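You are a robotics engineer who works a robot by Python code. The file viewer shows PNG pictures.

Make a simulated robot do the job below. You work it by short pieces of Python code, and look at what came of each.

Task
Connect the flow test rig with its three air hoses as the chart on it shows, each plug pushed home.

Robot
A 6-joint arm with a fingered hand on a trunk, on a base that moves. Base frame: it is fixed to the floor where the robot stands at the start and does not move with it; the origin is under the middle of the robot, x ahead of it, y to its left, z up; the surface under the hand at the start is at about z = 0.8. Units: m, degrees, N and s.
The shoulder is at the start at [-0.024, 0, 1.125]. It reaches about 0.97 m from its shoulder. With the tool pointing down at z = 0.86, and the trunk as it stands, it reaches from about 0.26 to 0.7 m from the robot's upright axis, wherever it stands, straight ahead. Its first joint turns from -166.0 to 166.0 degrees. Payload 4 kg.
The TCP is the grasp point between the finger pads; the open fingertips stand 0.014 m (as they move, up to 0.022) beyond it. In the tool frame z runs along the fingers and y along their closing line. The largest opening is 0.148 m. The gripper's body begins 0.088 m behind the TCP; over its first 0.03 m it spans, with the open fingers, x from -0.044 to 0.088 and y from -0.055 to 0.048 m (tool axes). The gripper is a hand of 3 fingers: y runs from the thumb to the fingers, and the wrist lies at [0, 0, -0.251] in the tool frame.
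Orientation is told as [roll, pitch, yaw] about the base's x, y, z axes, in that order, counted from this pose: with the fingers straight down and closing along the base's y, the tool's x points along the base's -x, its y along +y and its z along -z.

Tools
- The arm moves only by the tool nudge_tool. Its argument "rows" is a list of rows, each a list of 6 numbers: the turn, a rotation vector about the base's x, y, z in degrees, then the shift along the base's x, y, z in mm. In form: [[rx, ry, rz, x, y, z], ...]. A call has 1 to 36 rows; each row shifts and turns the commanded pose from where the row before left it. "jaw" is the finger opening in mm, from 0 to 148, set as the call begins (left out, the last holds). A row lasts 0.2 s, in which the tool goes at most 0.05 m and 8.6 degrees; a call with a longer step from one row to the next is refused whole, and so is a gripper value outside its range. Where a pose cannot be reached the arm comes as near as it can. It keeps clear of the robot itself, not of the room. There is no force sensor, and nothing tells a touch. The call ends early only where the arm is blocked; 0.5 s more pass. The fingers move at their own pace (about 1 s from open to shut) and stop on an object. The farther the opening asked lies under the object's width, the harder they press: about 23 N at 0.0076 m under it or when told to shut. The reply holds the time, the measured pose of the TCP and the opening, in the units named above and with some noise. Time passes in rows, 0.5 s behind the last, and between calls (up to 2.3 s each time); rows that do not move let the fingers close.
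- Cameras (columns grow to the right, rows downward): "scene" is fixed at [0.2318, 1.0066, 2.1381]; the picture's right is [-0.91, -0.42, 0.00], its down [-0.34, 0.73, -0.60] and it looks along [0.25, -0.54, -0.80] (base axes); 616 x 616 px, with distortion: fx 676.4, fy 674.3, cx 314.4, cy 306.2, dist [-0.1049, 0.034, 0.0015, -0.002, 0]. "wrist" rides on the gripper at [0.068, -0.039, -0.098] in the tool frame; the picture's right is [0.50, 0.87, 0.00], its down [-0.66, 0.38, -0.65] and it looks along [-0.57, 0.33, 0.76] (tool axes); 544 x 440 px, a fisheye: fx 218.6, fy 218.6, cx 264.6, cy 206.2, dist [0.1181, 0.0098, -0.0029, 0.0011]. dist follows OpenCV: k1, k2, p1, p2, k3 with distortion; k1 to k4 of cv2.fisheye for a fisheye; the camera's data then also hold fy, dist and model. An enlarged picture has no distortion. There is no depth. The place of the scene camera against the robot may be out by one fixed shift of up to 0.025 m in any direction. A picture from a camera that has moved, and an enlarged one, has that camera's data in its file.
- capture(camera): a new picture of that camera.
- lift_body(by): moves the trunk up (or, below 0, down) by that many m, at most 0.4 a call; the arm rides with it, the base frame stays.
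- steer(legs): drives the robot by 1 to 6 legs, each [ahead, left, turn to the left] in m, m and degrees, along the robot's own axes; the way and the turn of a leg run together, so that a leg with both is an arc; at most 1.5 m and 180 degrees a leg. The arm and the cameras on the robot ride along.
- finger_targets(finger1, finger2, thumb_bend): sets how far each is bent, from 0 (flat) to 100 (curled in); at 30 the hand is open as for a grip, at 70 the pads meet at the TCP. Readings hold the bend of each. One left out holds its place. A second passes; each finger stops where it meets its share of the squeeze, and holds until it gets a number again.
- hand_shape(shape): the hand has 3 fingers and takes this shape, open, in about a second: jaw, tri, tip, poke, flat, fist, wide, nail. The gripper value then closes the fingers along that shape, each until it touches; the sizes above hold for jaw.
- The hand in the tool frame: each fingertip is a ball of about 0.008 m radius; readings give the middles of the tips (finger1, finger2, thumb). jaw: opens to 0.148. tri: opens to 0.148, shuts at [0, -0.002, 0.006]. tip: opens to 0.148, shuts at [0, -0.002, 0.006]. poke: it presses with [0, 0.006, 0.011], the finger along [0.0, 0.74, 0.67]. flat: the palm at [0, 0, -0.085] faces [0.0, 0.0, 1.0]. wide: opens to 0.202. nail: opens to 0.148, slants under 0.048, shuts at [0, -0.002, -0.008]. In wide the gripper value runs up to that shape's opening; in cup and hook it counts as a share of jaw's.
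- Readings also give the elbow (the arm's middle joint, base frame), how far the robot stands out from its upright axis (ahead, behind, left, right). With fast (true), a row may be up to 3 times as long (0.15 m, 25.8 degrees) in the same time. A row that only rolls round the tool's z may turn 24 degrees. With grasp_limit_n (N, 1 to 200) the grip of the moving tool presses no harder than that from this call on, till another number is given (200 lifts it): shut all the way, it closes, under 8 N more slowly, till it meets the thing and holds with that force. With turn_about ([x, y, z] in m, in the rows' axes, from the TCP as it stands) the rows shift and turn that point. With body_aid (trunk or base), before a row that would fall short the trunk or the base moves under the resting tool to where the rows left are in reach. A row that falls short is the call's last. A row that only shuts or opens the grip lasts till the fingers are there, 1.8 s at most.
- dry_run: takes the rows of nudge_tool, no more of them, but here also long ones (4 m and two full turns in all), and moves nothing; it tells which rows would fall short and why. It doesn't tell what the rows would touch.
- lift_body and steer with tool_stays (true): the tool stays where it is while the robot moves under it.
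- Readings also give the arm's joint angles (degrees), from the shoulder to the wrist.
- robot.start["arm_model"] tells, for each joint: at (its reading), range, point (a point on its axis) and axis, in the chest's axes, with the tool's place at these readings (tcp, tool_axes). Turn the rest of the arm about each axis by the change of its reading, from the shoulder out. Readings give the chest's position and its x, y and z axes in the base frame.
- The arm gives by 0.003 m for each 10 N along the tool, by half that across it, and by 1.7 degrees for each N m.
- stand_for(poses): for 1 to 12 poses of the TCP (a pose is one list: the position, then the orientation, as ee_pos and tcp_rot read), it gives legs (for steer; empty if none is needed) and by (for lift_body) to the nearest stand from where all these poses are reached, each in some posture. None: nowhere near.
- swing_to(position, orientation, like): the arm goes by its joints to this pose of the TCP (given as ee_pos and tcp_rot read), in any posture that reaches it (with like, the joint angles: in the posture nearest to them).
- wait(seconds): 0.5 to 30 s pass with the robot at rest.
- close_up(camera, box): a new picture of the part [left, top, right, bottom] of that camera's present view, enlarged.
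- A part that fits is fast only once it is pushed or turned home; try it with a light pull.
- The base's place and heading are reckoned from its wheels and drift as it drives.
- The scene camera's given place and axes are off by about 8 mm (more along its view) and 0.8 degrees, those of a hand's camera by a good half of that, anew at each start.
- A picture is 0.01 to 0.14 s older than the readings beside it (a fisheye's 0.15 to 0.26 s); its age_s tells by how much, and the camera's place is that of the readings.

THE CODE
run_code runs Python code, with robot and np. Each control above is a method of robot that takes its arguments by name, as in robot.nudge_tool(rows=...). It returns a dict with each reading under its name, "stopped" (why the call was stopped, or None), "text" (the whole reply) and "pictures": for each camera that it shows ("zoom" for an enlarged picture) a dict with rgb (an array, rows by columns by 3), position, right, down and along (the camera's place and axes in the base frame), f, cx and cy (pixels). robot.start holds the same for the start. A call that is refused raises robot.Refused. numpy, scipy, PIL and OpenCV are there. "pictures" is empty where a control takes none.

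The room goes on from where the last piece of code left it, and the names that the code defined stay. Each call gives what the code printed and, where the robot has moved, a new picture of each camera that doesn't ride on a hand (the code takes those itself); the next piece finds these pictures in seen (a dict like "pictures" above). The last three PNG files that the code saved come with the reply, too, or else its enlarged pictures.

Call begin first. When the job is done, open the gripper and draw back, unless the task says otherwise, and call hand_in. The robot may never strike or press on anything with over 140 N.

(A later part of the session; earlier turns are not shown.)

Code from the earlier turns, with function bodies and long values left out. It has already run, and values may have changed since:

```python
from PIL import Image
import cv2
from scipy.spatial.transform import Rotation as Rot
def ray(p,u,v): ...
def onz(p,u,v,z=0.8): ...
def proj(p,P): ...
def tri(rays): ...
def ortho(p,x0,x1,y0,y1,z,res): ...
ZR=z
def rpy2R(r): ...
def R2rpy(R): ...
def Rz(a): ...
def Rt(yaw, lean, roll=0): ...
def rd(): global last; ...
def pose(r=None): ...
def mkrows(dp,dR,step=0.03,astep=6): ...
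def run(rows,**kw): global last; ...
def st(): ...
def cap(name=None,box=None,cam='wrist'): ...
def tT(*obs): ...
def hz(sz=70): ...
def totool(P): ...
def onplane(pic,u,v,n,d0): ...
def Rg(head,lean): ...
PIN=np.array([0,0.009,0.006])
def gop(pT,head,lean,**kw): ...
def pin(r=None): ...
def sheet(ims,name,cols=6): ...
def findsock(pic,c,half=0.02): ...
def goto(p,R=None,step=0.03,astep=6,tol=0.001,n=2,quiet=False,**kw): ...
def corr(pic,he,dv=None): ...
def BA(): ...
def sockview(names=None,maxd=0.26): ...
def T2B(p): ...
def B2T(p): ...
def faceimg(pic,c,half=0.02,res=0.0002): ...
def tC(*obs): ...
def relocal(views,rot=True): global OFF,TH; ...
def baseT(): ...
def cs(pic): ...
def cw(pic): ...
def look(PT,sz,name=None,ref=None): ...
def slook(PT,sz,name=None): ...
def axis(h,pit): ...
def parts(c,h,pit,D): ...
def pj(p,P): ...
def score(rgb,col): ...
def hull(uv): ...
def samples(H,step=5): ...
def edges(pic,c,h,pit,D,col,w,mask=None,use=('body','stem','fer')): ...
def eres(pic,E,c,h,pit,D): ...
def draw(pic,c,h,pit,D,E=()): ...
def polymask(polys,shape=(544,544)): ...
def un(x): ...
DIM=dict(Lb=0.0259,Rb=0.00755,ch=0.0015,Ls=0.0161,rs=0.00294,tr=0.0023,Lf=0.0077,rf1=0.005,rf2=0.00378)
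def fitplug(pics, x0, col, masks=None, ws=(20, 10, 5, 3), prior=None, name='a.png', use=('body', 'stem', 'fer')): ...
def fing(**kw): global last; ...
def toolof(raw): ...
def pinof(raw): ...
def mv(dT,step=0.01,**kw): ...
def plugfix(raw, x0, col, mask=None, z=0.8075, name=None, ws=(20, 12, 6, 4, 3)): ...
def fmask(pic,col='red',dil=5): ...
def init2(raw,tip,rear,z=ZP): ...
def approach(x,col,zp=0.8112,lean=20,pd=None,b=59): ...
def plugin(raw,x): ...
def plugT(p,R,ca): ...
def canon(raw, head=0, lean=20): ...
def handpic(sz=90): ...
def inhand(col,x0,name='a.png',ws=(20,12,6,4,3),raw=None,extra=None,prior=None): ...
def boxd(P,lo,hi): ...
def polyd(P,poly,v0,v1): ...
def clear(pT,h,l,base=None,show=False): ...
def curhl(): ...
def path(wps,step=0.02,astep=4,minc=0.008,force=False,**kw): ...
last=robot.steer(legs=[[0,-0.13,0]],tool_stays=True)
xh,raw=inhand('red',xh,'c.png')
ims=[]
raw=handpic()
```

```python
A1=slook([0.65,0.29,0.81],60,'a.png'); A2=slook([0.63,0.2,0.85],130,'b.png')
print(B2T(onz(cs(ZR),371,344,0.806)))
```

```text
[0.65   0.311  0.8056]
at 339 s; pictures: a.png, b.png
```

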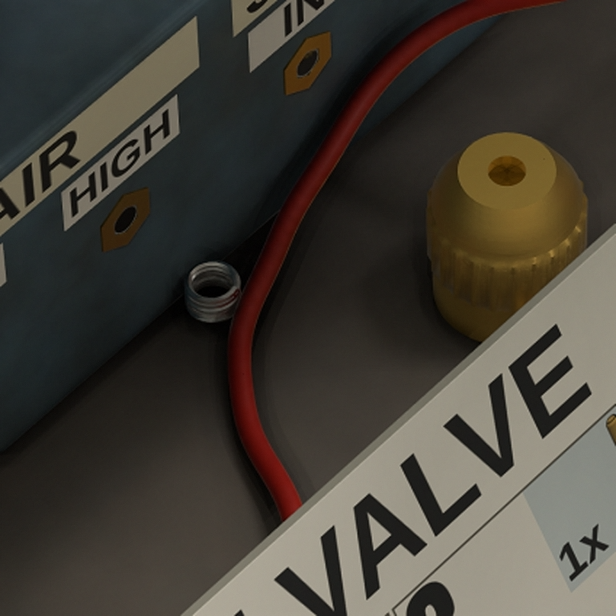

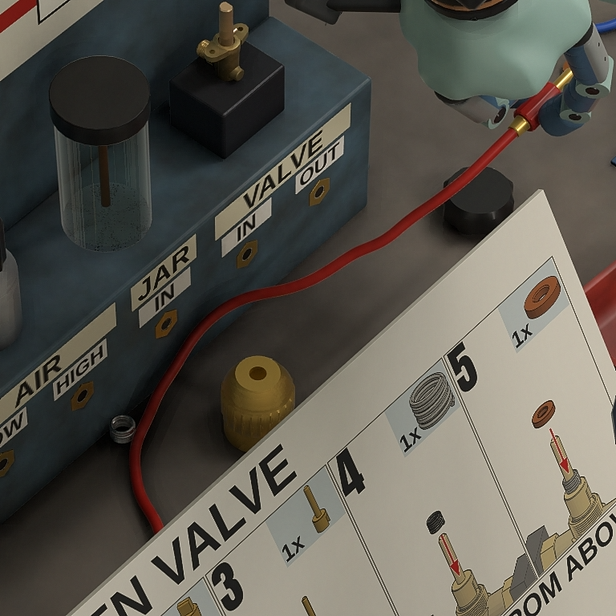

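```python
ims=[]
for w in ([0.585,0.10,1.03,-85,35],[0.595,0.19,1.13,-70,45],[0.60,0.30,1.20,-60,52]):
    ok=path([w],step=0.012,astep=3,minc=-0.002); ims.append(cv2.resize(slook([0.6,0.3,0.9],200)['rgb'],(544,544)))
    if not ok: break
ims.append(np.pad(cap()['rgb'],((52,52),(0,0),(0,0))))
sheet(ims,'a.png',2)
```

```text
path rows 9 min clear (np.float64(0.006), 'cam', 'items') [  0.585    0.0695   0.9494 -89.0926  23.0889] max reach 0.619
at [0.5844 0.0994 1.031 ] [-85.2  35.3] [13.5, 32.6, 0.0, 82.3, -40.7, 53.4, 96.1] [[0.0124, 0.0039, 0.008], [-0.0117, 0.0041, 0.0081]]
path rows 12 min clear (np.float64(0.065), 'palm', 'easel') [  0.5852   0.1069   1.0393 -83.9372  36.1084] max reach 0.591
at [0.5968 0.1893 1.1293] [-70.   44.8] [2.3, 20.1, 0.0, 91.0, -52.5, 54.9, 97.0] [[0.0068, 0.0027, 0.0056], [-0.007, 0.0032, 0.006]]
path rows 11 min clear (np.float64(0.097), 'cam', 'board') [  0.5971   0.1993   1.1358 -69.0947  45.4547] max reach 0.559
at [0.5981 0.3015 1.2022] [-60.   52.1] [-11.8, 13.5, 0.0, 93.5, -60.1, 61.8, 100.5] [[0.0068, 0.0027, 0.0056], [-0.007, 0.0032, 0.006]]
at 348 s; pictures: scene, a.png
```

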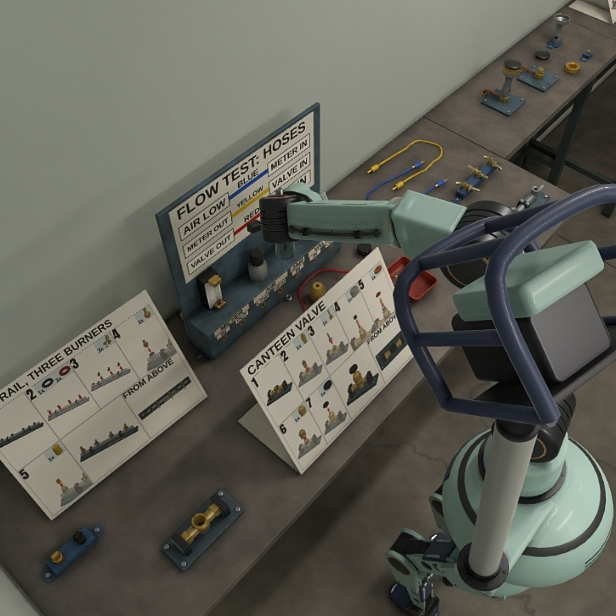

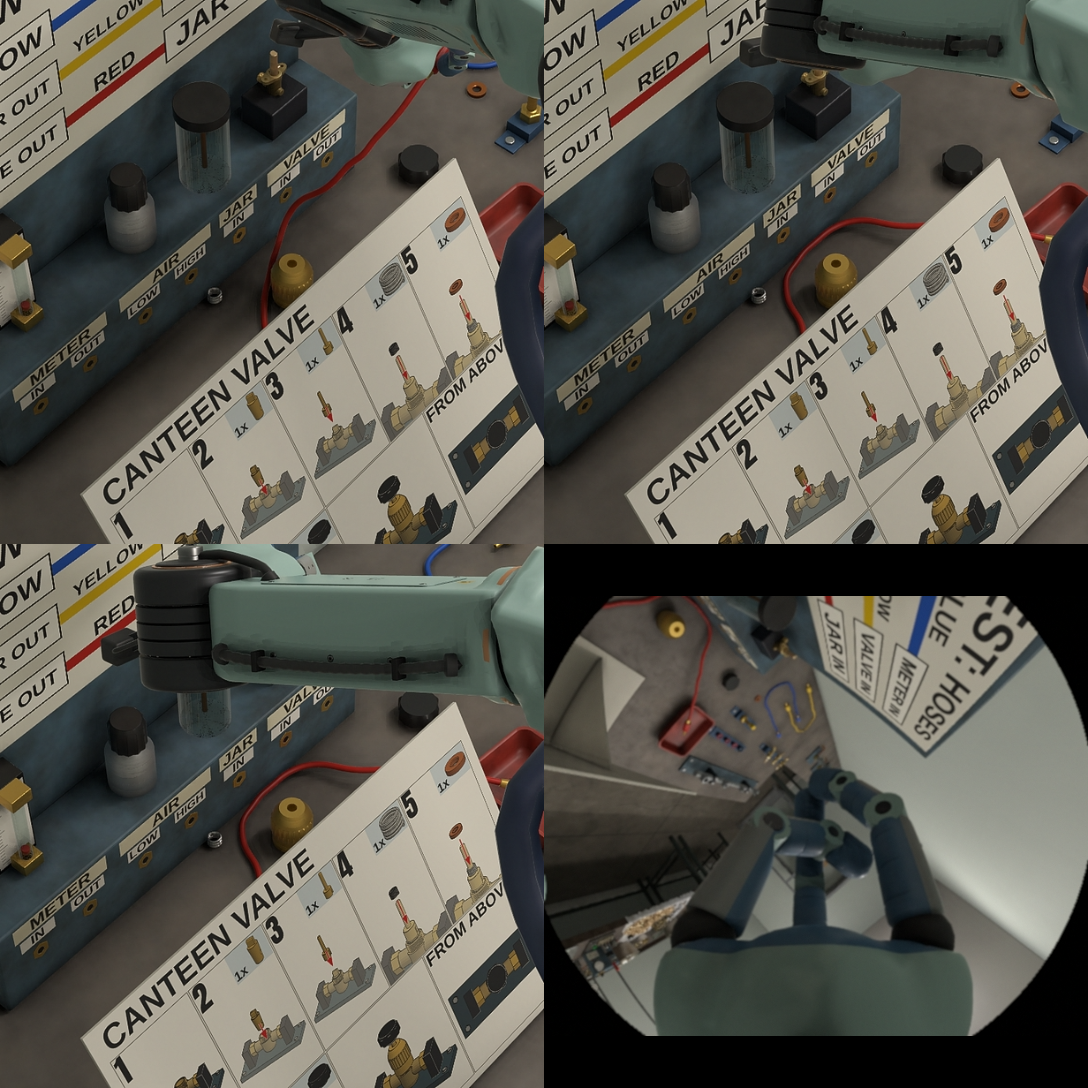

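```python
fing(finger1=58,finger2=58)
path([[0.60,0.30,1.15,-60,20],[0.585,0.42,1.02,-90,5]],minc=0.005)
K1=cap('a.png'); K1z=cap('b.png',[60,0,360,300])
path([[0.58,0.15,1.08,-90,5]],minc=0.005)
K2=cap('c.png')
```

```text
fing [57.0, 58.0, 100.0] [[0.0273, 0.0152, 0.0059], [-0.0264, 0.0157, 0.0055]] None
path rows 18 min clear (np.float64(0.045), 'k2', 'easel') [  0.585   0.42    1.02  -90.      5.   ] max reach 0.612
at [0.5866 0.4201 1.0173] [-89.7   5. ] [-6.7, 30.5, 0.0, 79.1, -6.6, 63.4, 99.4] [[0.0275, 0.0159, 0.0059], [-0.0264, 0.0157, 0.0055]]
path rows 14 min clear (np.float64(0.046), 'k2', 'easel') [  0.5861   0.4008   1.0218 -89.7253   5.    ] max reach 0.648
at [0.5768 0.1485 1.0824] [-89.9   5. ] [20.8, 32.1, 0.0, 66.1, -2.1, 73.0, 70.0] [[0.0275, 0.0159, 0.0059], [-0.0264, 0.0157, 0.0055]]
at 357 s; pictures: scene, a.png, b.png, c.png
```

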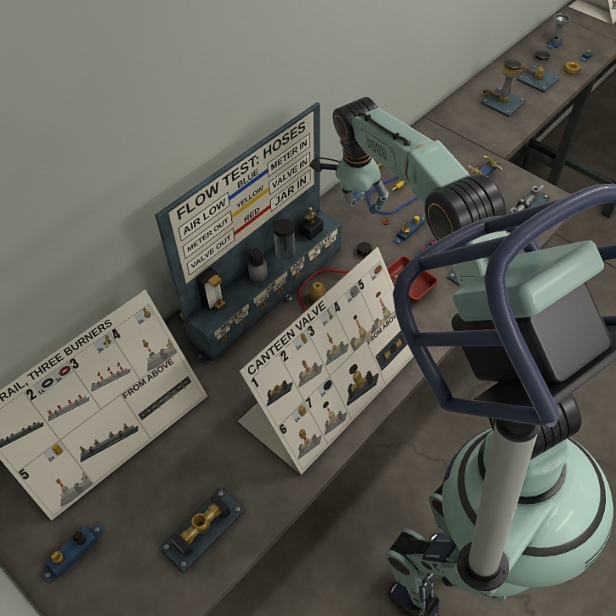

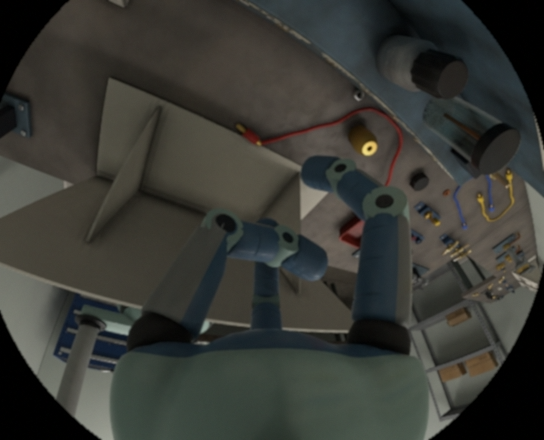

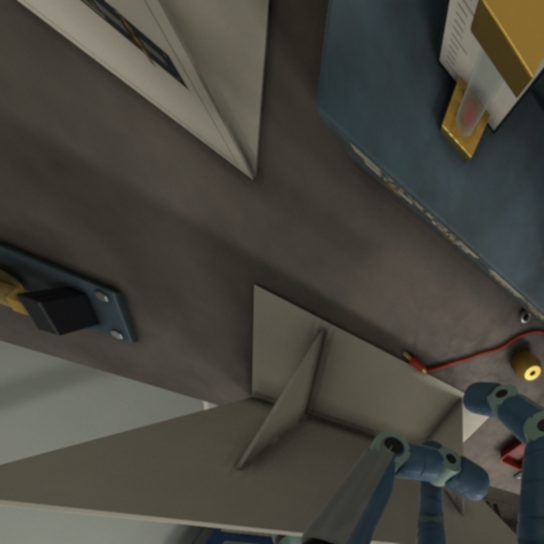

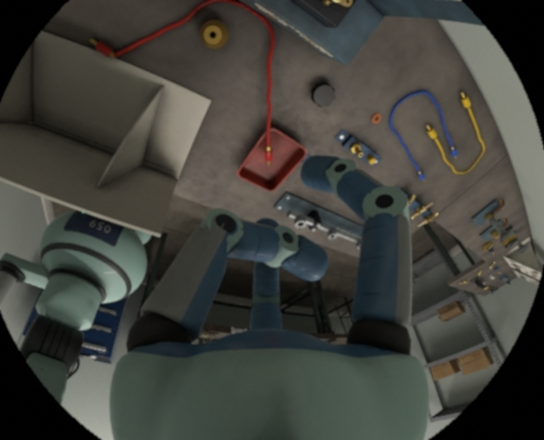

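```python
print('B',tC((K1,240,128),(K2,93,41)),tC((K1,259,143),(K2,113,54)))
path([[0.54,0.05,0.95,-130,15]],minc=0.005)
K3=look([0.50,0.06,0.81],170,'a.png'); K3f=cap('b.png')
path([[0.54,0.02,0.95,-80,10]],minc=0.005)
K4=look([0.50,0.06,0.81],170,'c.png')
```

```text
B (array([0.5345, 0.4253, 0.8075]), [0.001, 0.001]) (array([0.5263, 0.3871, 0.8075]), [0.0012, 0.0012])
path rows 11 min clear (np.float64(0.046), 'cam', 'items') [   0.5433    0.059     0.962  -126.3549   14.0909] max reach 0.652
at [0.5439 0.0516 0.9484] [-130.    14.8] [25.9, 46.9, 0.0, 63.0, -11.9, 67.6, 109.3] [[0.0275, 0.0159, 0.0059], [-0.0264, 0.0157, 0.0055]]
path rows 13 min clear (np.float64(0.039), 'cam', 'items') [   0.5427    0.0419    0.9489 -114.6183   13.3232] max reach 0.65
at [0.5382 0.0188 0.9512] [-80.   10.3] [31.7, 39.9, 0.0, 76.2, -4.6, 50.5, 51.6] [[0.0275, 0.0159, 0.0059], [-0.0264, 0.0157, 0.0055]]
at 364 s; pictures: scene, a.png, b.png, c.png
```

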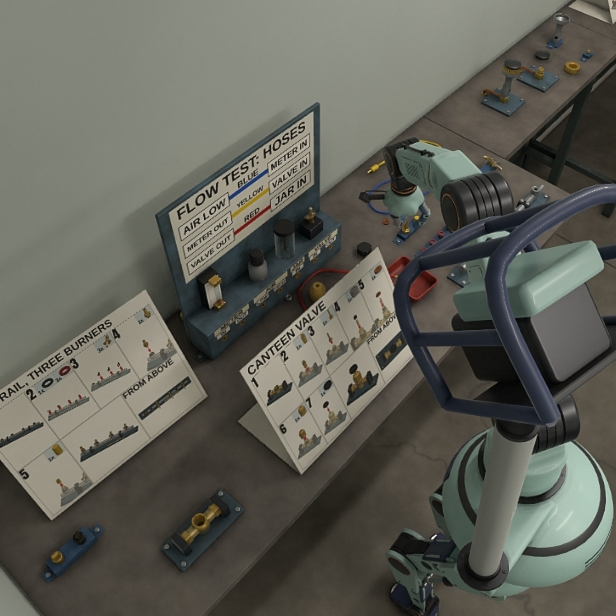

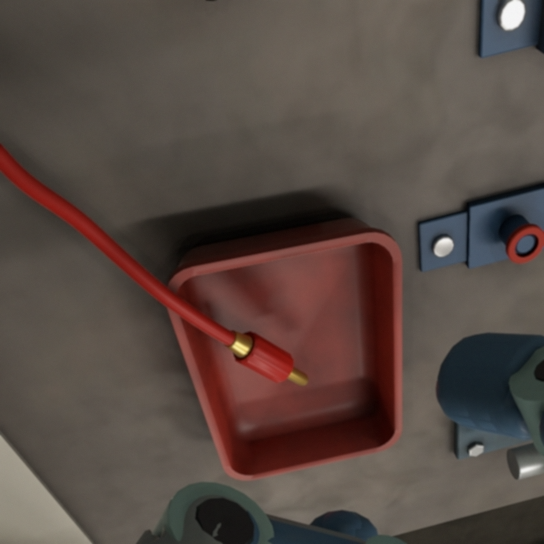

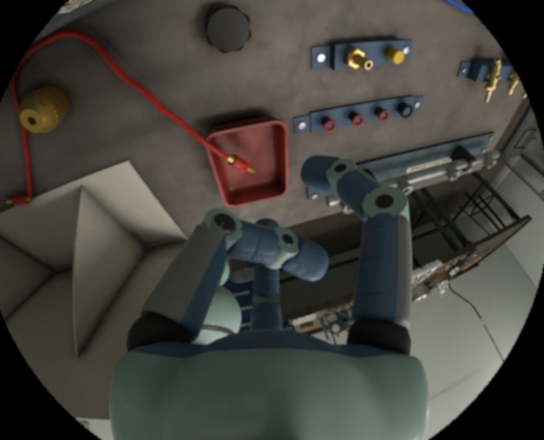

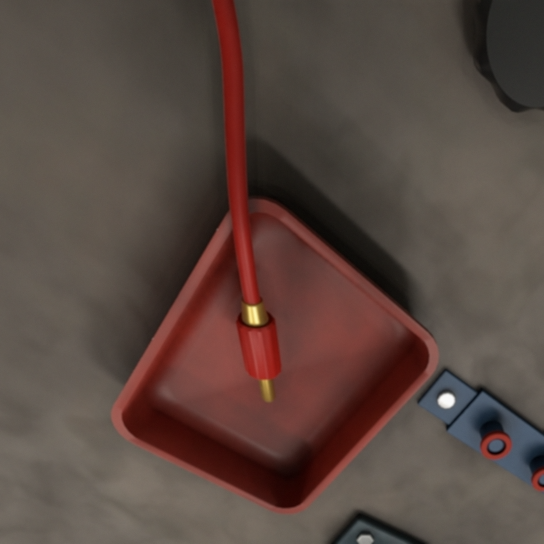

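```python
print('tip',tC((K3,305,382),(K4,268,400)),'rear',tC((K3,235,342),(K4,253,305)))
print('rim',tC((K3,392,238),(K4,436,355)),tC((K3,237,477),(K4,113,415)),tC((K3,397,440),(K4,297,512)),tC((K3,170,285),(K4,255,198)))
for uv in ((200,322),(150,280),(90,230),(30,185)): print(B2T(onz(cw(K3),*uv,0.825)))
```

```text
tip (array([0.4621, 0.0598, 0.822 ]), [0.0003, 0.0003]) rear (array([0.5019, 0.0842, 0.8326]), [0.0002, 0.0002])
rim (array([0.5274, 0.0143, 0.8294]), [0.0001, 0.0001]) (array([0.4224, 0.1076, 0.8316]), [0.0022, 0.0022]) (array([0.4185, 0.0209, 0.8337]), [0.0005, 0.0005]) (array([0.5365, 0.0993, 0.838 ]), [0.0004, 0.0004])
[0.5097 0.0957 0.8246]
[0.5327 0.1076 0.8246]
[0.5561 0.1199 0.8246]
[0.5746 0.1311 0.8246]
at 364 s; pictures: none, as the robot has not moved
```

```python
tipA=np.array([0.4621,0.0598,0.822]); rearA=np.array([0.5019,0.0842,0.8326]); a=(tipA-rearA)/np.linalg.norm(tipA-rearA)
x=np.r_[0.5*((tipA-0.015*a)+(rearA+0.033*a)),np.degrees(np.arctan2(a[1],a[0])),np.degrees(np.arcsin(a[2]))]; print(x)
def redmask(pic): return np.zeros(pic['rgb'].shape[:2],bool)
x=fitplug([cw(K3),cw(K4)],x,'red',ws=(6,4,3),name=None)
fing(finger1=60,finger2=60)
pt=x[:3]-0.016*axis(x[3],x[4]); lf=axis(x[3]+90,0); print(pt)
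path([[*(pt+[0,0,0.06]),x[3],10]]); gop(pt+0.002*lf+[0,0,0.022],x[3],10,step=0.01)
G=look(pt,90); x2=fitplug([cw(G)],x,'red',[fmask(G)],ws=(14,8,5,3),prior=lambda y:[(y[2]-x[2])/0.0002]*8+[(y[4]-x[4])/0.5]*8)
print(x2[:3]-0.016*axis(x2[3],x2[4])-pinof(G)); cap('b.png');
```

```text
[   0.4745    0.0674    0.8253 -148.489   -12.7926]
fit [   0.4747    0.068     0.8229 -148.1119  -11.2326] sd [0.0005 0.0002 0.0006 0.4503 1.3065] n 71 med 0.6847055442322016
fing [60.0, 60.0, 100.0] [[0.0232, 0.0138, 0.0058], [-0.0234, 0.013, 0.0065]] None
[0.488  0.0763 0.826 ]
path rows 18 min clear (np.float64(0.054), 'cam', 'items') [   0.5215    0.038     0.9295 -102.7068   10.2001] max reach 0.615
at [0.4881 0.0758 0.8859] [-147.8   10. ] [28.3, 43.7, 0.0, 80.4, -6.3, 54.3, 123.5] [[0.0232, 0.0138, 0.0058], [-0.0234, 0.013, 0.0065]]
fit [   0.4739    0.068     0.8228 -148.242   -11.2999] sd [0.0001 0.0001 0.0001 0.2215 0.151 ] n 75 med 0.5396916373893816
[-0.0015  0.0029 -0.0217]
at 372 s; pictures: scene, a.png, b.png
```

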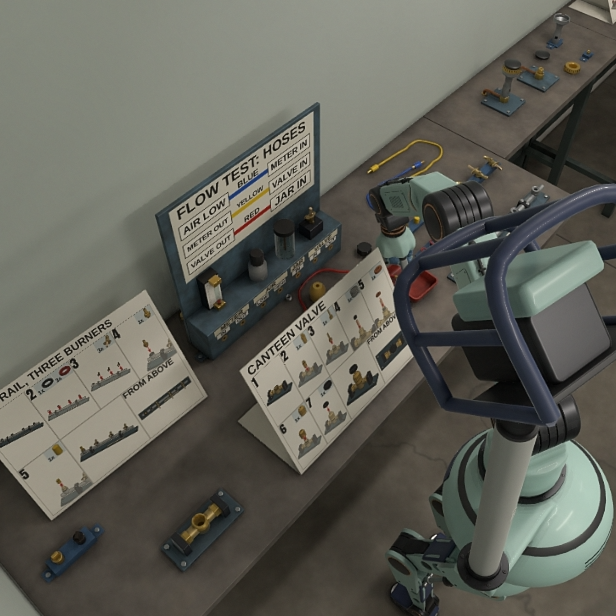

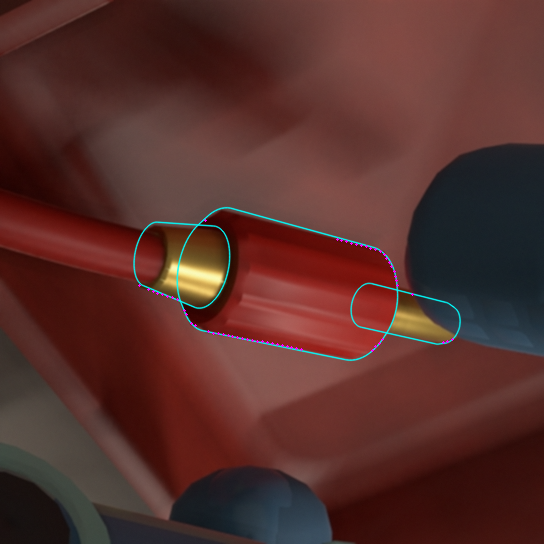

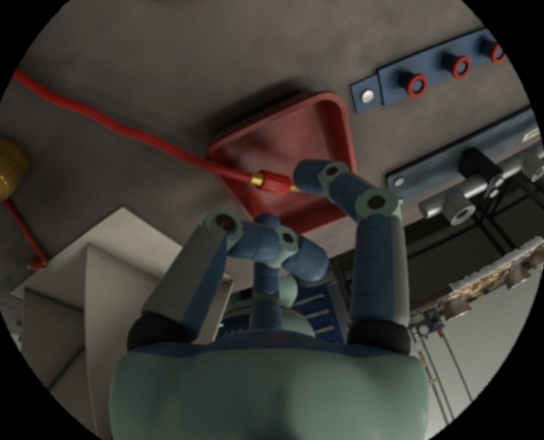

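```python
d=x2[:3]-0.016*axis(x2[3],x2[4])-pinof(G)+0.0015*lf+[0,0,-0.0005]
mv(d,0.004); print(pin()); ims=[handpic()['rgb']]
fing(finger1=70,finger2=70); ims.append(handpic()['rgb']); print(pin())
fing(finger1=74,finger2=74); ims.append(handpic()['rgb']); print(pin())
last=robot.wait(seconds=2); print(last['fingertips']); ims.append(handpic()['rgb'])
sheet(ims,'a.png',2)
```

```text
[0.4892 0.0756 0.8255]
fing [66.0, 66.0, 100.0] [[0.0128, 0.004, 0.008], [-0.0119, 0.0044, 0.0082]] None
[0.4891 0.0756 0.8255]
fing [67.0, 67.0, 100.0] [[0.0136, 0.003, 0.0071], [-0.0124, 0.0021, 0.008]] None
[0.4891 0.0756 0.8254]
[[0.0136, 0.003, 0.0071], [-0.0124, 0.0021, 0.008], [-0.0001, 0.0278, -0.0402]]
at 378 s; pictures: scene, a.png
```

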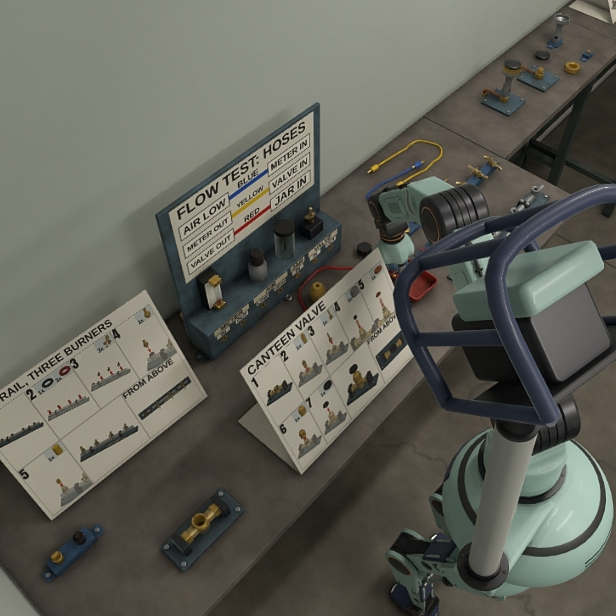

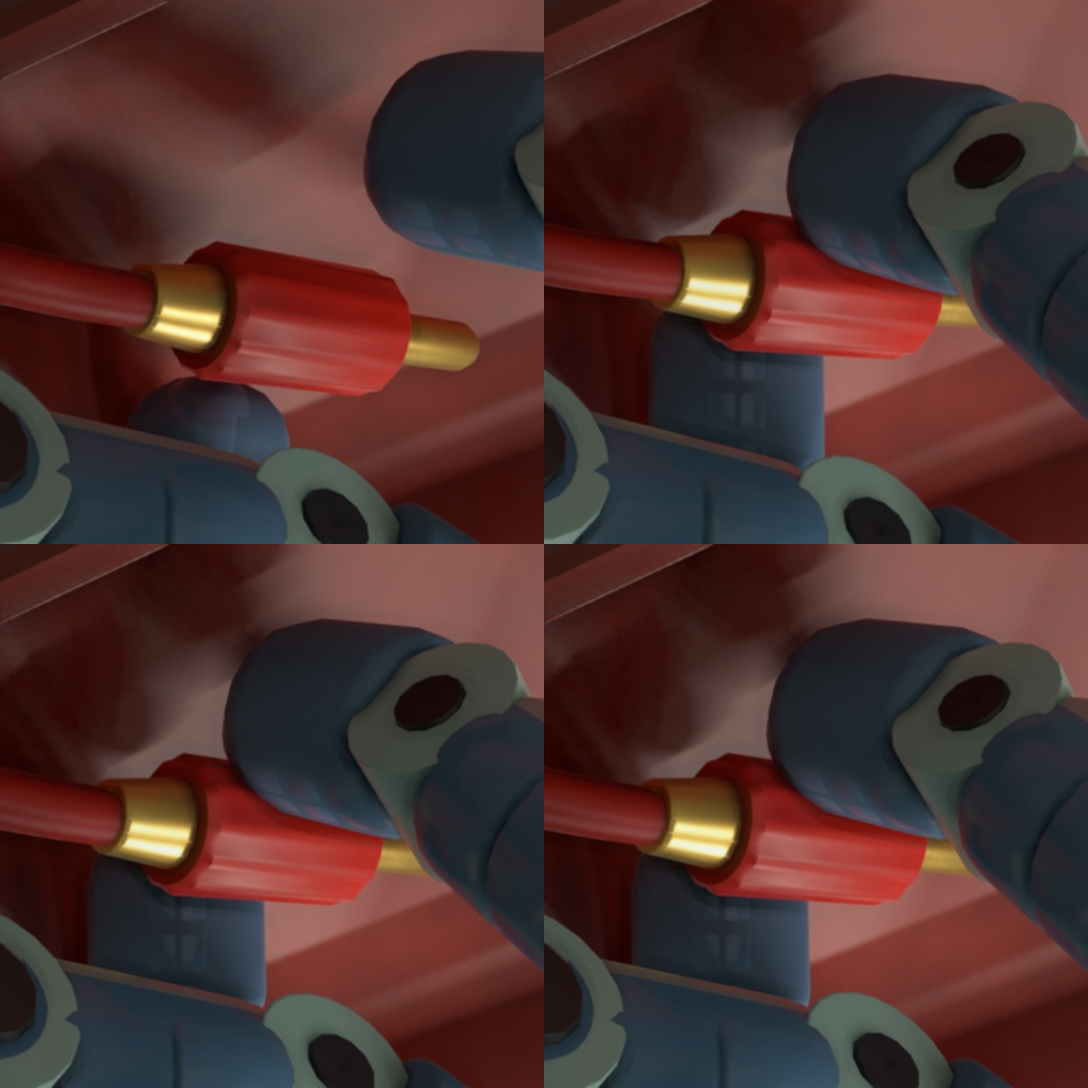

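```python
def held(): 
    f=np.array(last['fingertips']); return f[0,0]-f[1,0]>0.021
def stages(ws,view=([0.6,0.28,0.88],200),**kw):
    ims=[];hs=[]
    for w in ws:
        ok=path([w],**{'step':0.01,'astep':3,**kw}); ims.append(cv2.resize(slook(*view)['rgb'],(440,440))); hs.append(cv2.resize(handpic()['rgb'],(440,440)))
        if not ok or not held(): print('ABORT',ok,held()); break
    sheet(ims+hs,'a.png',len(ims)); return ok
stages([[0.497,0.082,0.88,-145,22],[0.56,0.12,0.97,-110,35],[0.615,0.17,1.06,-75,45]],minc=0.004)
```

```text
path rows 6 min clear (np.float64(0.048), 'fore', 'easel') [   0.4904    0.0766    0.8345 -147.6702   12.    ] max reach 0.629
at [0.4959 0.0835 0.8788] [-145.2   21.7] [23.0, 49.2, 0.0, 72.6, -17.3, 63.8, 131.7] [[0.0136, 0.003, 0.0071], [-0.0124, 0.0021, 0.008]]
path rows 13 min clear (np.float64(-0.006), 'cam', 'items') [   0.5501    0.1144    0.956  -115.416    32.9539] max reach 0.631
NOT RUN
ABORT False True
at 380 s; pictures: scene, a.png
```

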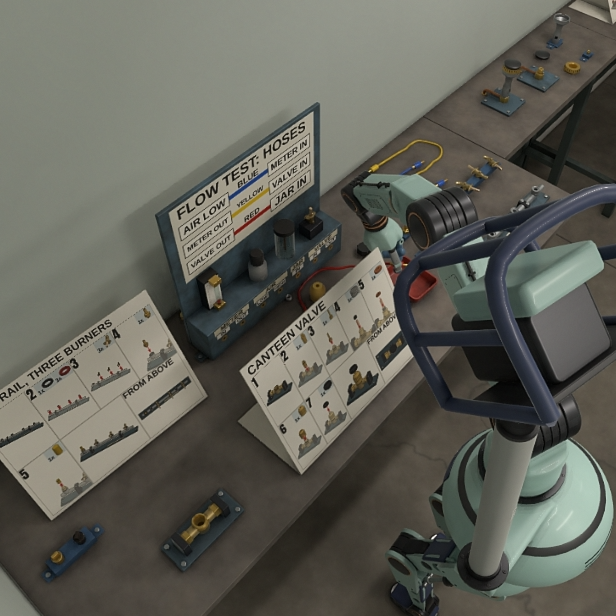

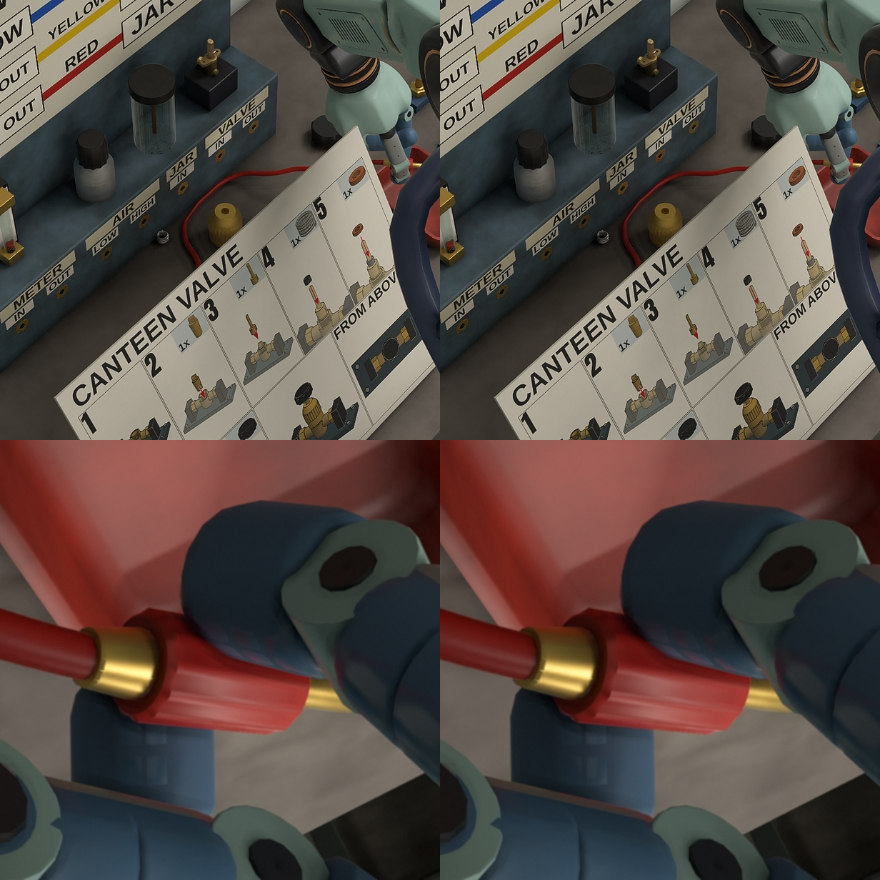

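```python
stages([[0.535,0.10,0.96,-112,32],[0.595,0.16,1.04,-78,42],[0.635,0.23,1.12,-52,52]],minc=0.004)
```

```text
path rows 12 min clear (np.float64(0.014), 'cam', 'items') [   0.5317    0.0986    0.9532 -114.767    31.1417] max reach 0.627
at [0.5364 0.0984 0.9607] [-112.    31.9] [15.1, 40.8, 0.0, 78.1, -34.0, 62.7, 115.5] [[0.0115, 0.0032, 0.0068], [-0.0101, 0.0017, 0.0064]]
path rows 12 min clear (np.float64(0.014), 'cam', 'items') [   0.5413    0.1035    0.9673 -109.1705   32.7417] max reach 0.606
at [0.5943 0.1604 1.0393] [-77.9  42.4] [5.3, 29.6, 0.0, 89.8, -53.2, 52.3, 106.6] [[0.0115, 0.0032, 0.0068], [-0.0101, 0.0017, 0.0064]]
path rows 12 min clear (np.float64(0.06), 'palm', 'easel') [  0.5977   0.1662   1.046  -75.7455  43.2002] max reach 0.561
at [0.6352 0.2306 1.1189] [-52.   51.8] [-1.0, 18.9, 0.0, 99.3, -70.3, 42.1, 103.5] [[0.0115, 0.0032, 0.0068], [-0.0101, 0.0017, 0.0064]]
at 390 s; pictures: scene, a.png
```

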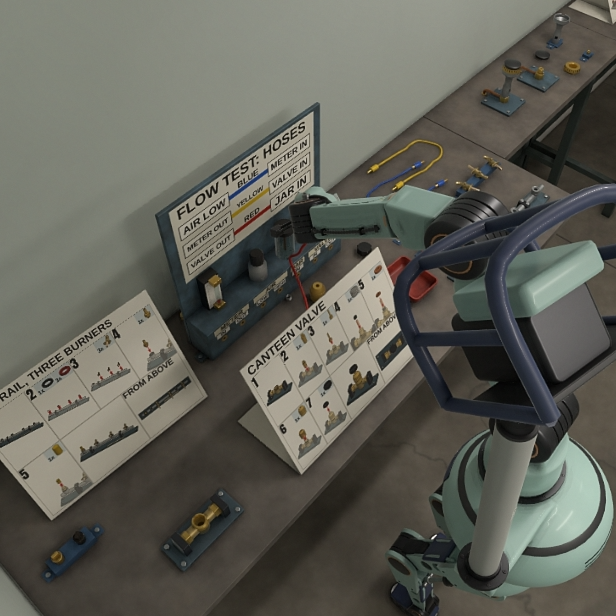

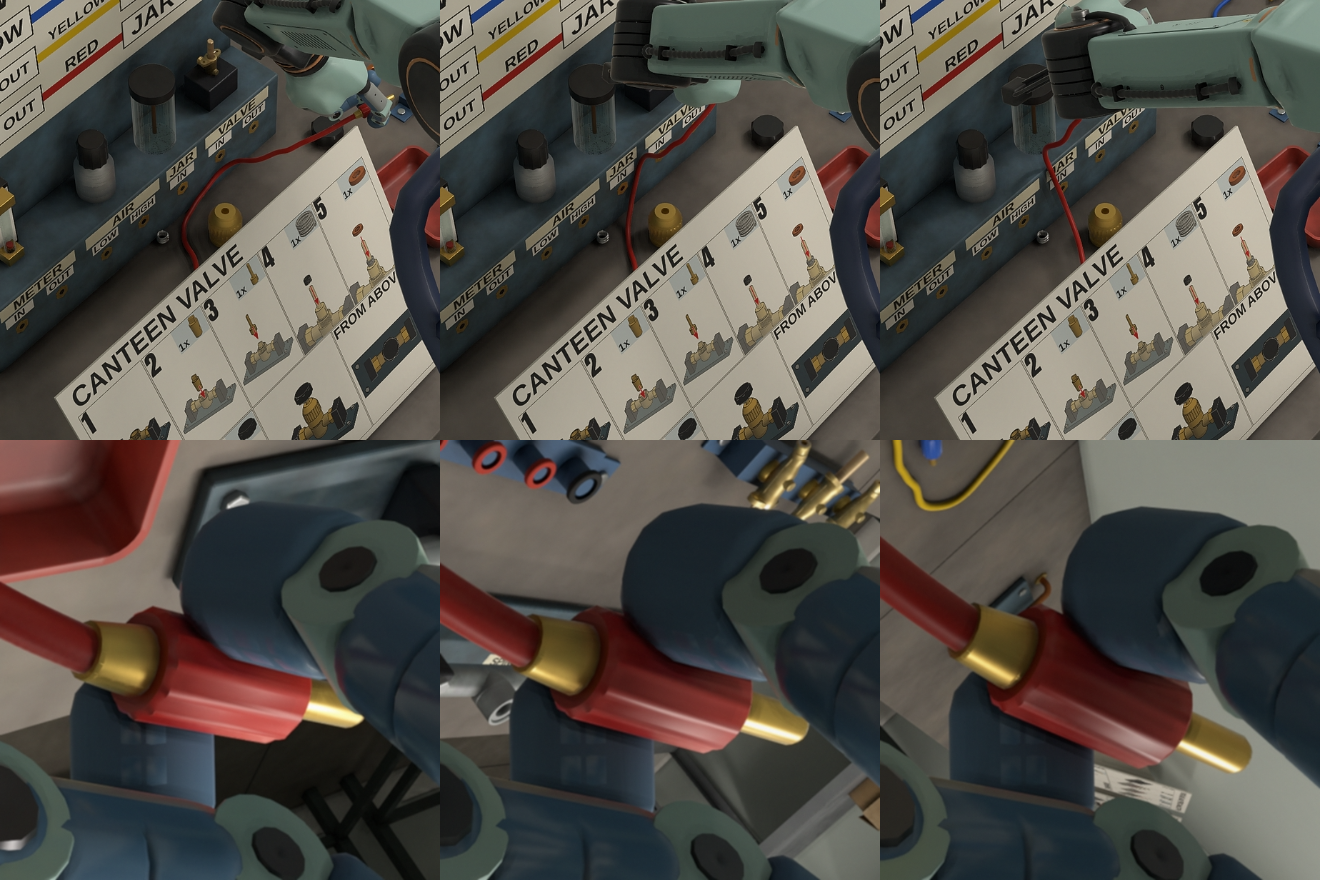

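```python
stages([[0.62,0.28,1.17,-45,68],[0.60,0.33,1.24,-40,76],[0.585,0.35,1.31,-35,80]],view=([0.6,0.33,0.95],220),minc=0.004,step=0.008,astep=2.5)
```

```text
path rows 10 min clear (np.float64(0.085), 'k1', 'board') [  0.6337   0.2355   1.124  -51.3038  53.4203] max reach 0.52
at [0.6196 0.2793 1.1703] [-44.6  67.7] [-8.5, 13.1, 0.0, 111.5, -97.6, 49.2, 127.0] [[0.0116, 0.0037, 0.0073], [-0.0101, 0.0017, 0.0064]]
path rows 12 min clear (np.float64(0.106), 'palm', 'easel') [  0.618    0.2835   1.1761 -44.2205  68.3917] max reach 0.468
at [0.5987 0.3293 1.2403] [-40.3  76.4] [-15.8, 6.3, 0.0, 115.5, -102.6, 56.6, 128.3] [[0.0122, 0.0026, 0.0073], [-0.0101, 0.0017, 0.0064]]
path rows 10 min clear (np.float64(0.142), 'k1', 'board') [  0.5973   0.3314   1.2473 -39.7738  76.7601] max reach 0.45
at [0.5878 0.351  1.3101] [-35.2  80.2] [-18.1, -1.1, 0.0, 115.4, -103.5, 55.0, 121.8] [[0.0122, 0.0026, 0.0073], [-0.0101, 0.0017, 0.0064]]
at 400 s; pictures: scene, a.png
```

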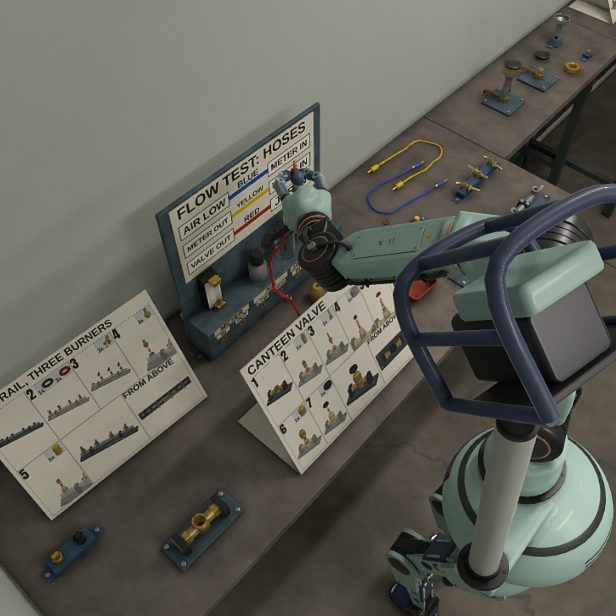

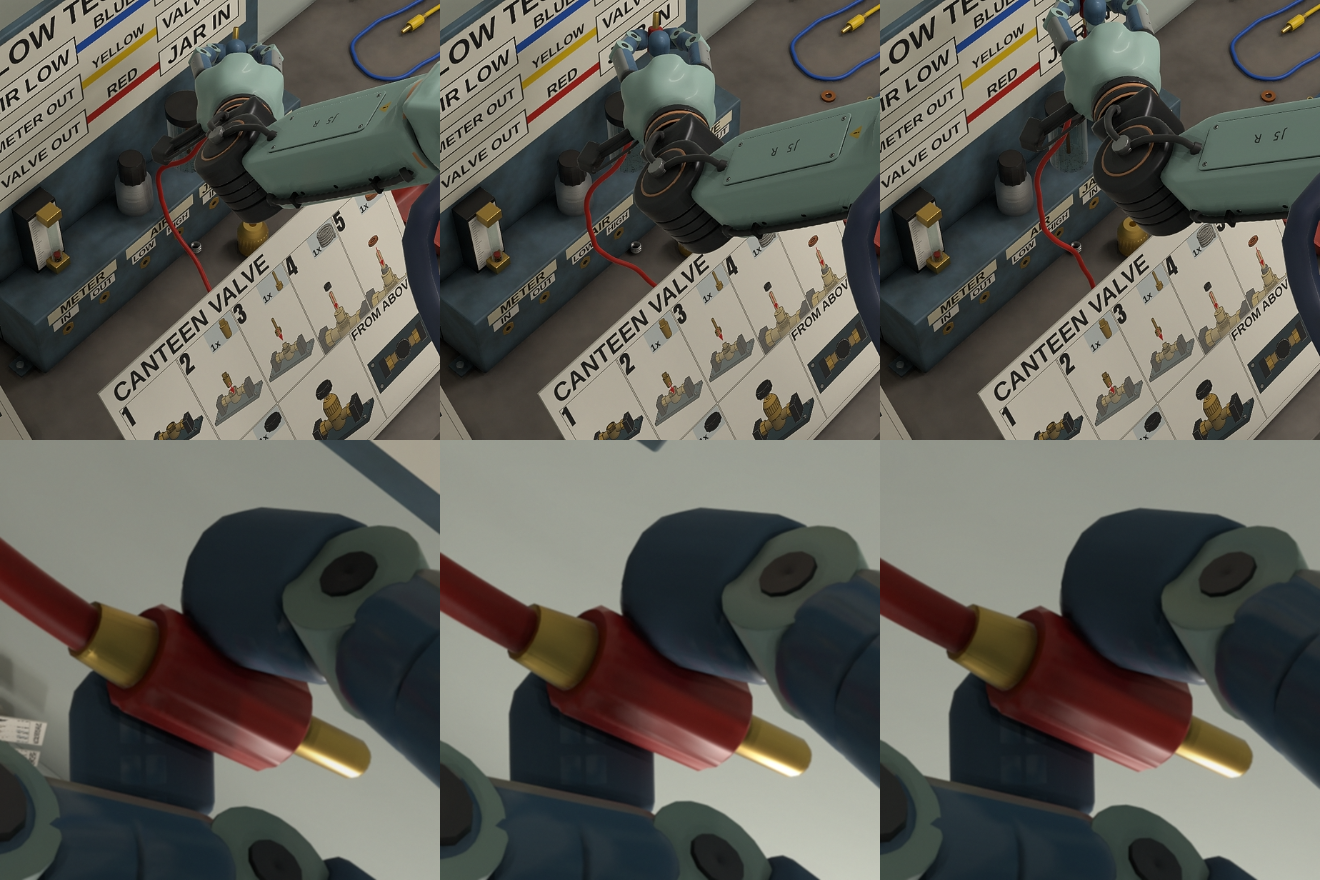

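```python
stages([[0.585,0.35,1.42,-35,80],[0.585,0.22,1.43,-30,80],[0.59,0.12,1.43,-25,80]],view=([0.6,0.22,1.0],240),minc=0.004,step=0.006,astep=2.5)
last=robot.wait(seconds=3); slook([0.6,0.12,1.0],240,'b.png');
```

```text
path rows 19 min clear (np.float64(0.174), 'k1', 'board') [  0.5877   0.3509   1.3159 -35.1934  80.1895] max reach 0.512
at [0.5816 0.3493 1.4201] [-35.1  79.8] [-18.9, -6.7, 0.0, 102.6, -89.4, 53.4, 98.9] [[0.0122, 0.0026, 0.0073], [-0.0101, 0.0017, 0.0064]]
path rows 22 min clear (np.float64(0.233), 'kt', 'board') [  0.5818   0.3435   1.4206 -34.8722  79.8091] max reach 0.509
at [0.5856 0.2187 1.429 ] [-29.7  80.3] [7.2, -10.7, 0.0, 105.6, -93.8, 22.4, 99.1] [[0.0113, 0.0031, 0.0073], [-0.0104, 0.0013, 0.0069]]
path rows 17 min clear (np.float64(0.235), 'kt', 'board') [  0.5892   0.1374   1.4298 -25.8302  80.0529] max reach 0.518
time: 417.1
ee_pos: [0.5967, -0.0441, 1.4243]
tcp_rot: [79.6, -0.1, -133.0]
gripper_width: 0.0395
shape: fingers
bend: [68.0, 69.0, 100.0]
fingertips: [[0.0113, 0.0031, 0.0073], [-0.0104, 0.0013, 0.0069], [-0.0001, 0.0278, -0.0402]]
joint angles: [24.5, -6.9, 0.0, 101.1, -112.7, 1.4, 116.0]
elbow: [0.1583, 0.3529, 1.4998]
out of reach, approached as far as the arm can: row 16 (row 16: the arm can't take that pose from this posture; short by 0.005 m and 0.0 degrees)
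joints allow a turn about the tool's z of: [80.0, -340.0]
trunk travel left (down, up): [-0.275, 0.042]
robot x, y, heading: [0.1385, 0.3581, -17.1]
stands out: [0.577, 0.278, 0.35, 0.283]
chest position: [0.0869, 0.3734, 1.1286]
chest axes: [[0.9481, -0.289, -0.1322], [0.2916, 0.9565, 0.0], [0.1265, -0.0385, 0.9912]]
at [0.5896 0.1319 1.4316] [-26.   79.6] [24.5, -6.9, 0.0, 101.2, -112.6, 1.5, 115.9] [[0.0113, 0.0031, 0.0073], [-0.0104, 0.0013, 0.0069]]
at 422 s; pictures: scene, a.png, b.png
```

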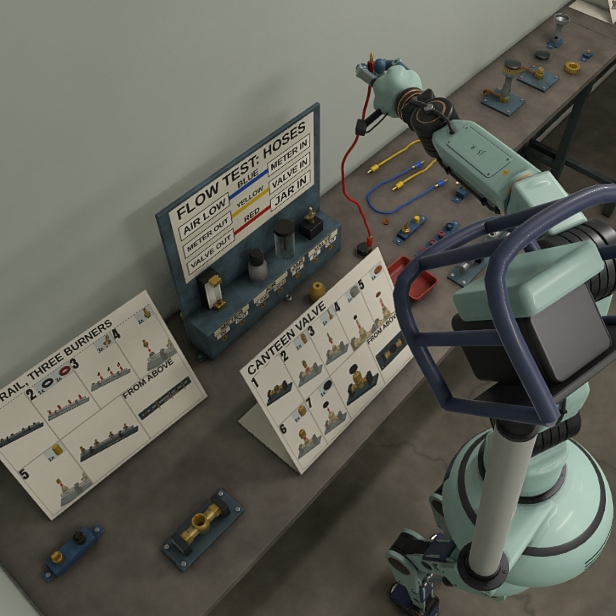

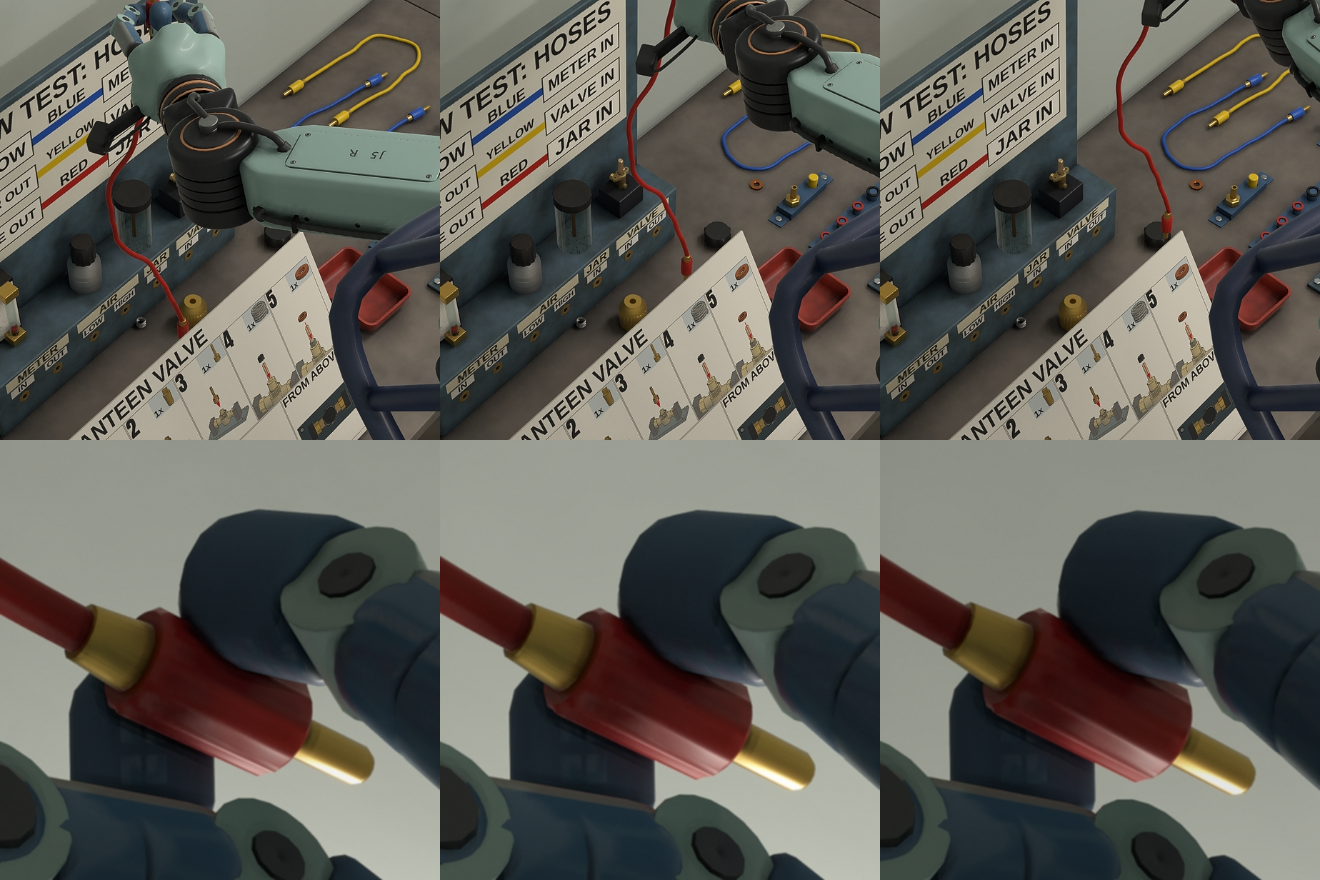

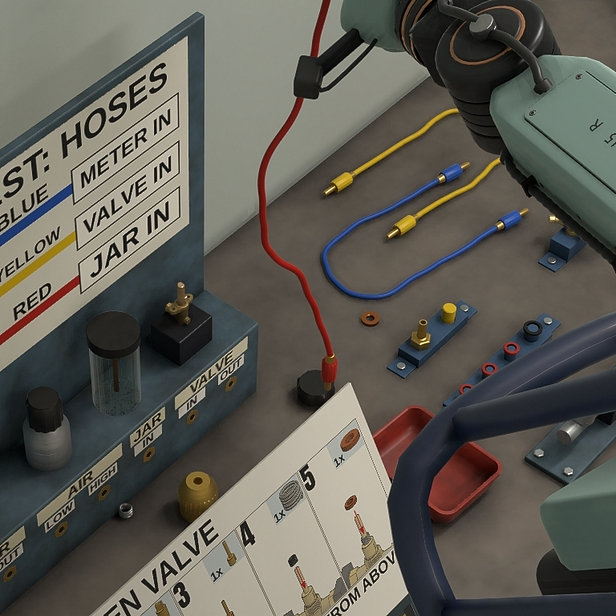

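```python
Z=slook([0.6,0.12,1.0],240)
for z in (0.84,0.86,0.88,0.90): print(z,B2T(onz(cs(Z),328,396,z)))
def planrows(wps,step=0.02,astep=4):
    cur=np.r_[pin(),curhl()]; p0,Rp=pose(); rows=[]; worst=(9,0,None,None); mr=0
    for w in wps:
        w=np.array(w,float); dh=w[3]-cur[3]
        if abs(dh)>300: cur[3]+=360*np.sign(dh)
        n=max(1,int(np.ceil(max(np.linalg.norm(w[:3]-cur[:3])/step,np.linalg.norm(w[3:]-cur[3:])/astep))))
        for i in range(1,n+1):
            q=cur+(w-cur)*i/n; R=Rg(q[3],q[4]); p=T2B(q[:3])-R@PIN
            c=clear(q[:3],q[3],q[4]); mr=max(mr,c[1])
            if c[0]<worst[0]: worst=(*c,q)
            rows.append(list(map(float,np.r_[Rot.from_matrix(R@Rp.T).as_rotvec(degrees=True),(p-p0)*1000]))); p0,Rp=p,R
        cur=w
    return rows,worst,mr
def path(wps,step=0.02,astep=4,minc=0.008,force=False,**kw):
    rows,worst,mr=planrows(wps,step,astep)
    print('path rows',len(rows),'min clear',worst[2],worst[3],'max reach',round(mr,3))
    dr=rows if len(rows)<=36 else planrows(wps,step*len(rows)/26,astep*len(rows)/26)[0]
    if len(dr)<=36:
        t=robot.dry_run(rows=dr)['text']
        if 'fall short' in t and not force and 'no row' not in t: print('DRY',t[:420]); return False
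    if (worst[0]<minc or mr>0.712) and not force: print('NOT RUN'); return False
    ok=run(rows,**kw)
    if 'out of reach' in last['text']: print(last['text']); ok=False
    rd(); print('at',pin(),np.round(curhl(),1),last['joint angles'],last['fingertips'][:2]); return ok
print(robot.dry_run(rows=[[0,0,0,0,0,1]])['text'])
path([[0.59,0.15,1.42,-32,78],[0.59,0.15,1.41,-40,74]],step=0.005,astep=1.5)
```

```text
0.84 [0.5983 0.0717 0.8396]
0.86 [0.5881 0.0862 0.8596]
0.88 [0.5779 0.1007 0.8796]
0.9 [0.5678 0.1153 0.8996]
every row is in reach
fingertips at the last pose, as now bent (base frame): [[0.61, -0.041, 1.426], [0.596, -0.056, 1.424], [0.572, -0.02, 1.459]]
path rows 11 min clear (np.float64(0.222), 'cam', 'board') [  0.59   0.15   1.41 -40.    74.  ] max reach 0.532
at [0.5891 0.1512 1.4084] [-39.6  74.1] [12.4, -4.9, 0.0, 98.2, -74.3, 26.8, 82.5] [[0.0113, 0.0031, 0.0073], [-0.0104, 0.0013, 0.0069]]
at 425 s; pictures: scene, 717_zoom.png
```

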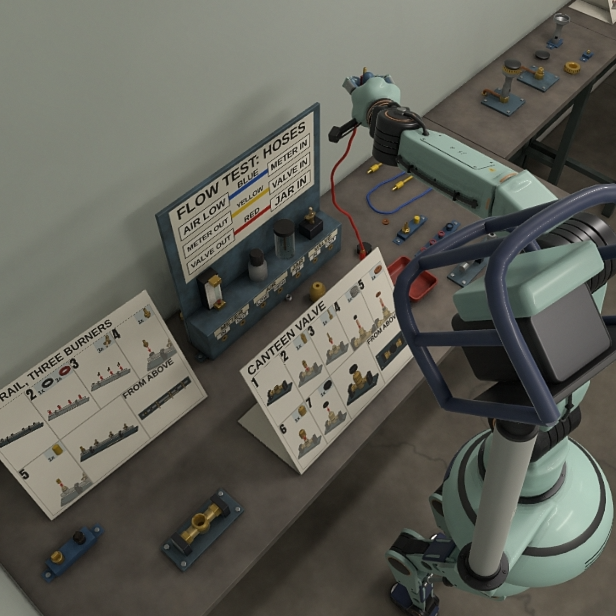

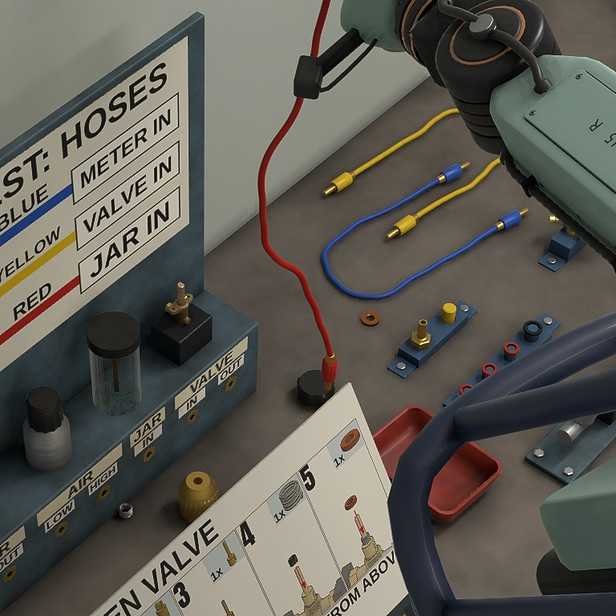

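```python
last=robot.steer(legs=[[0.0,-0.26,0]],tool_stays=True); print(last['stopped'],last['joint angles']); rd(); print(baseT(),pin(),curhl())
stages([[0.59,0.15,1.40,-15,64],[0.59,0.15,1.40,25,62],[0.59,0.15,1.40,65,68]],view=([0.6,0.12,1.05],240),step=0.005,astep=2.5)
```

```text
None [-28.1, 0.9, 0.0, 91.9, -80.3, 66.6, 93.8]
(array([0.03, 0.12]), np.float64(0.09580934007679431)) [0.5896 0.1467 1.4094] (np.float64(-39.70419065992321), np.float64(74.10002299278092))
path rows 11 min clear (np.float64(0.224), 'kt', 'board') [  0.5896   0.147    1.4085 -37.4584  73.1818] max reach 0.551
at [0.5898 0.1499 1.4004] [-15.  64.] [-16.2, -9.6, 0.0, 97.8, -54.1, 36.3, 60.9] [[0.0113, 0.0031, 0.0073], [-0.0099, 0.0008, 0.0056]]
path rows 17 min clear (np.float64(0.231), 'k2', 'board') [ 0.59  0.15  1.4  25.   62.  ] max reach 0.545
at [0.5907 0.1502 1.3993] [25. 62.] [12.0, -7.8, 0.0, 94.5, 53.3, 42.4, -62.6] [[0.0113, 0.0031, 0.0073], [-0.0099, 0.0008, 0.0056]]
path rows 17 min clear (np.float64(0.205), 'k2', 'board') [ 0.59  0.15  1.4  65.   68.  ] max reach 0.635
at [0.5876 0.1505 1.4016] [65.1 68. ] [23.9, 14.5, 0.0, 70.0, 71.2, 88.4, -90.7] [[0.0065, 0.0035, 0.0053], [-0.0047, 0.001, 0.0052]]
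ABORT True False
at 444 s; pictures: scene, a.png
```

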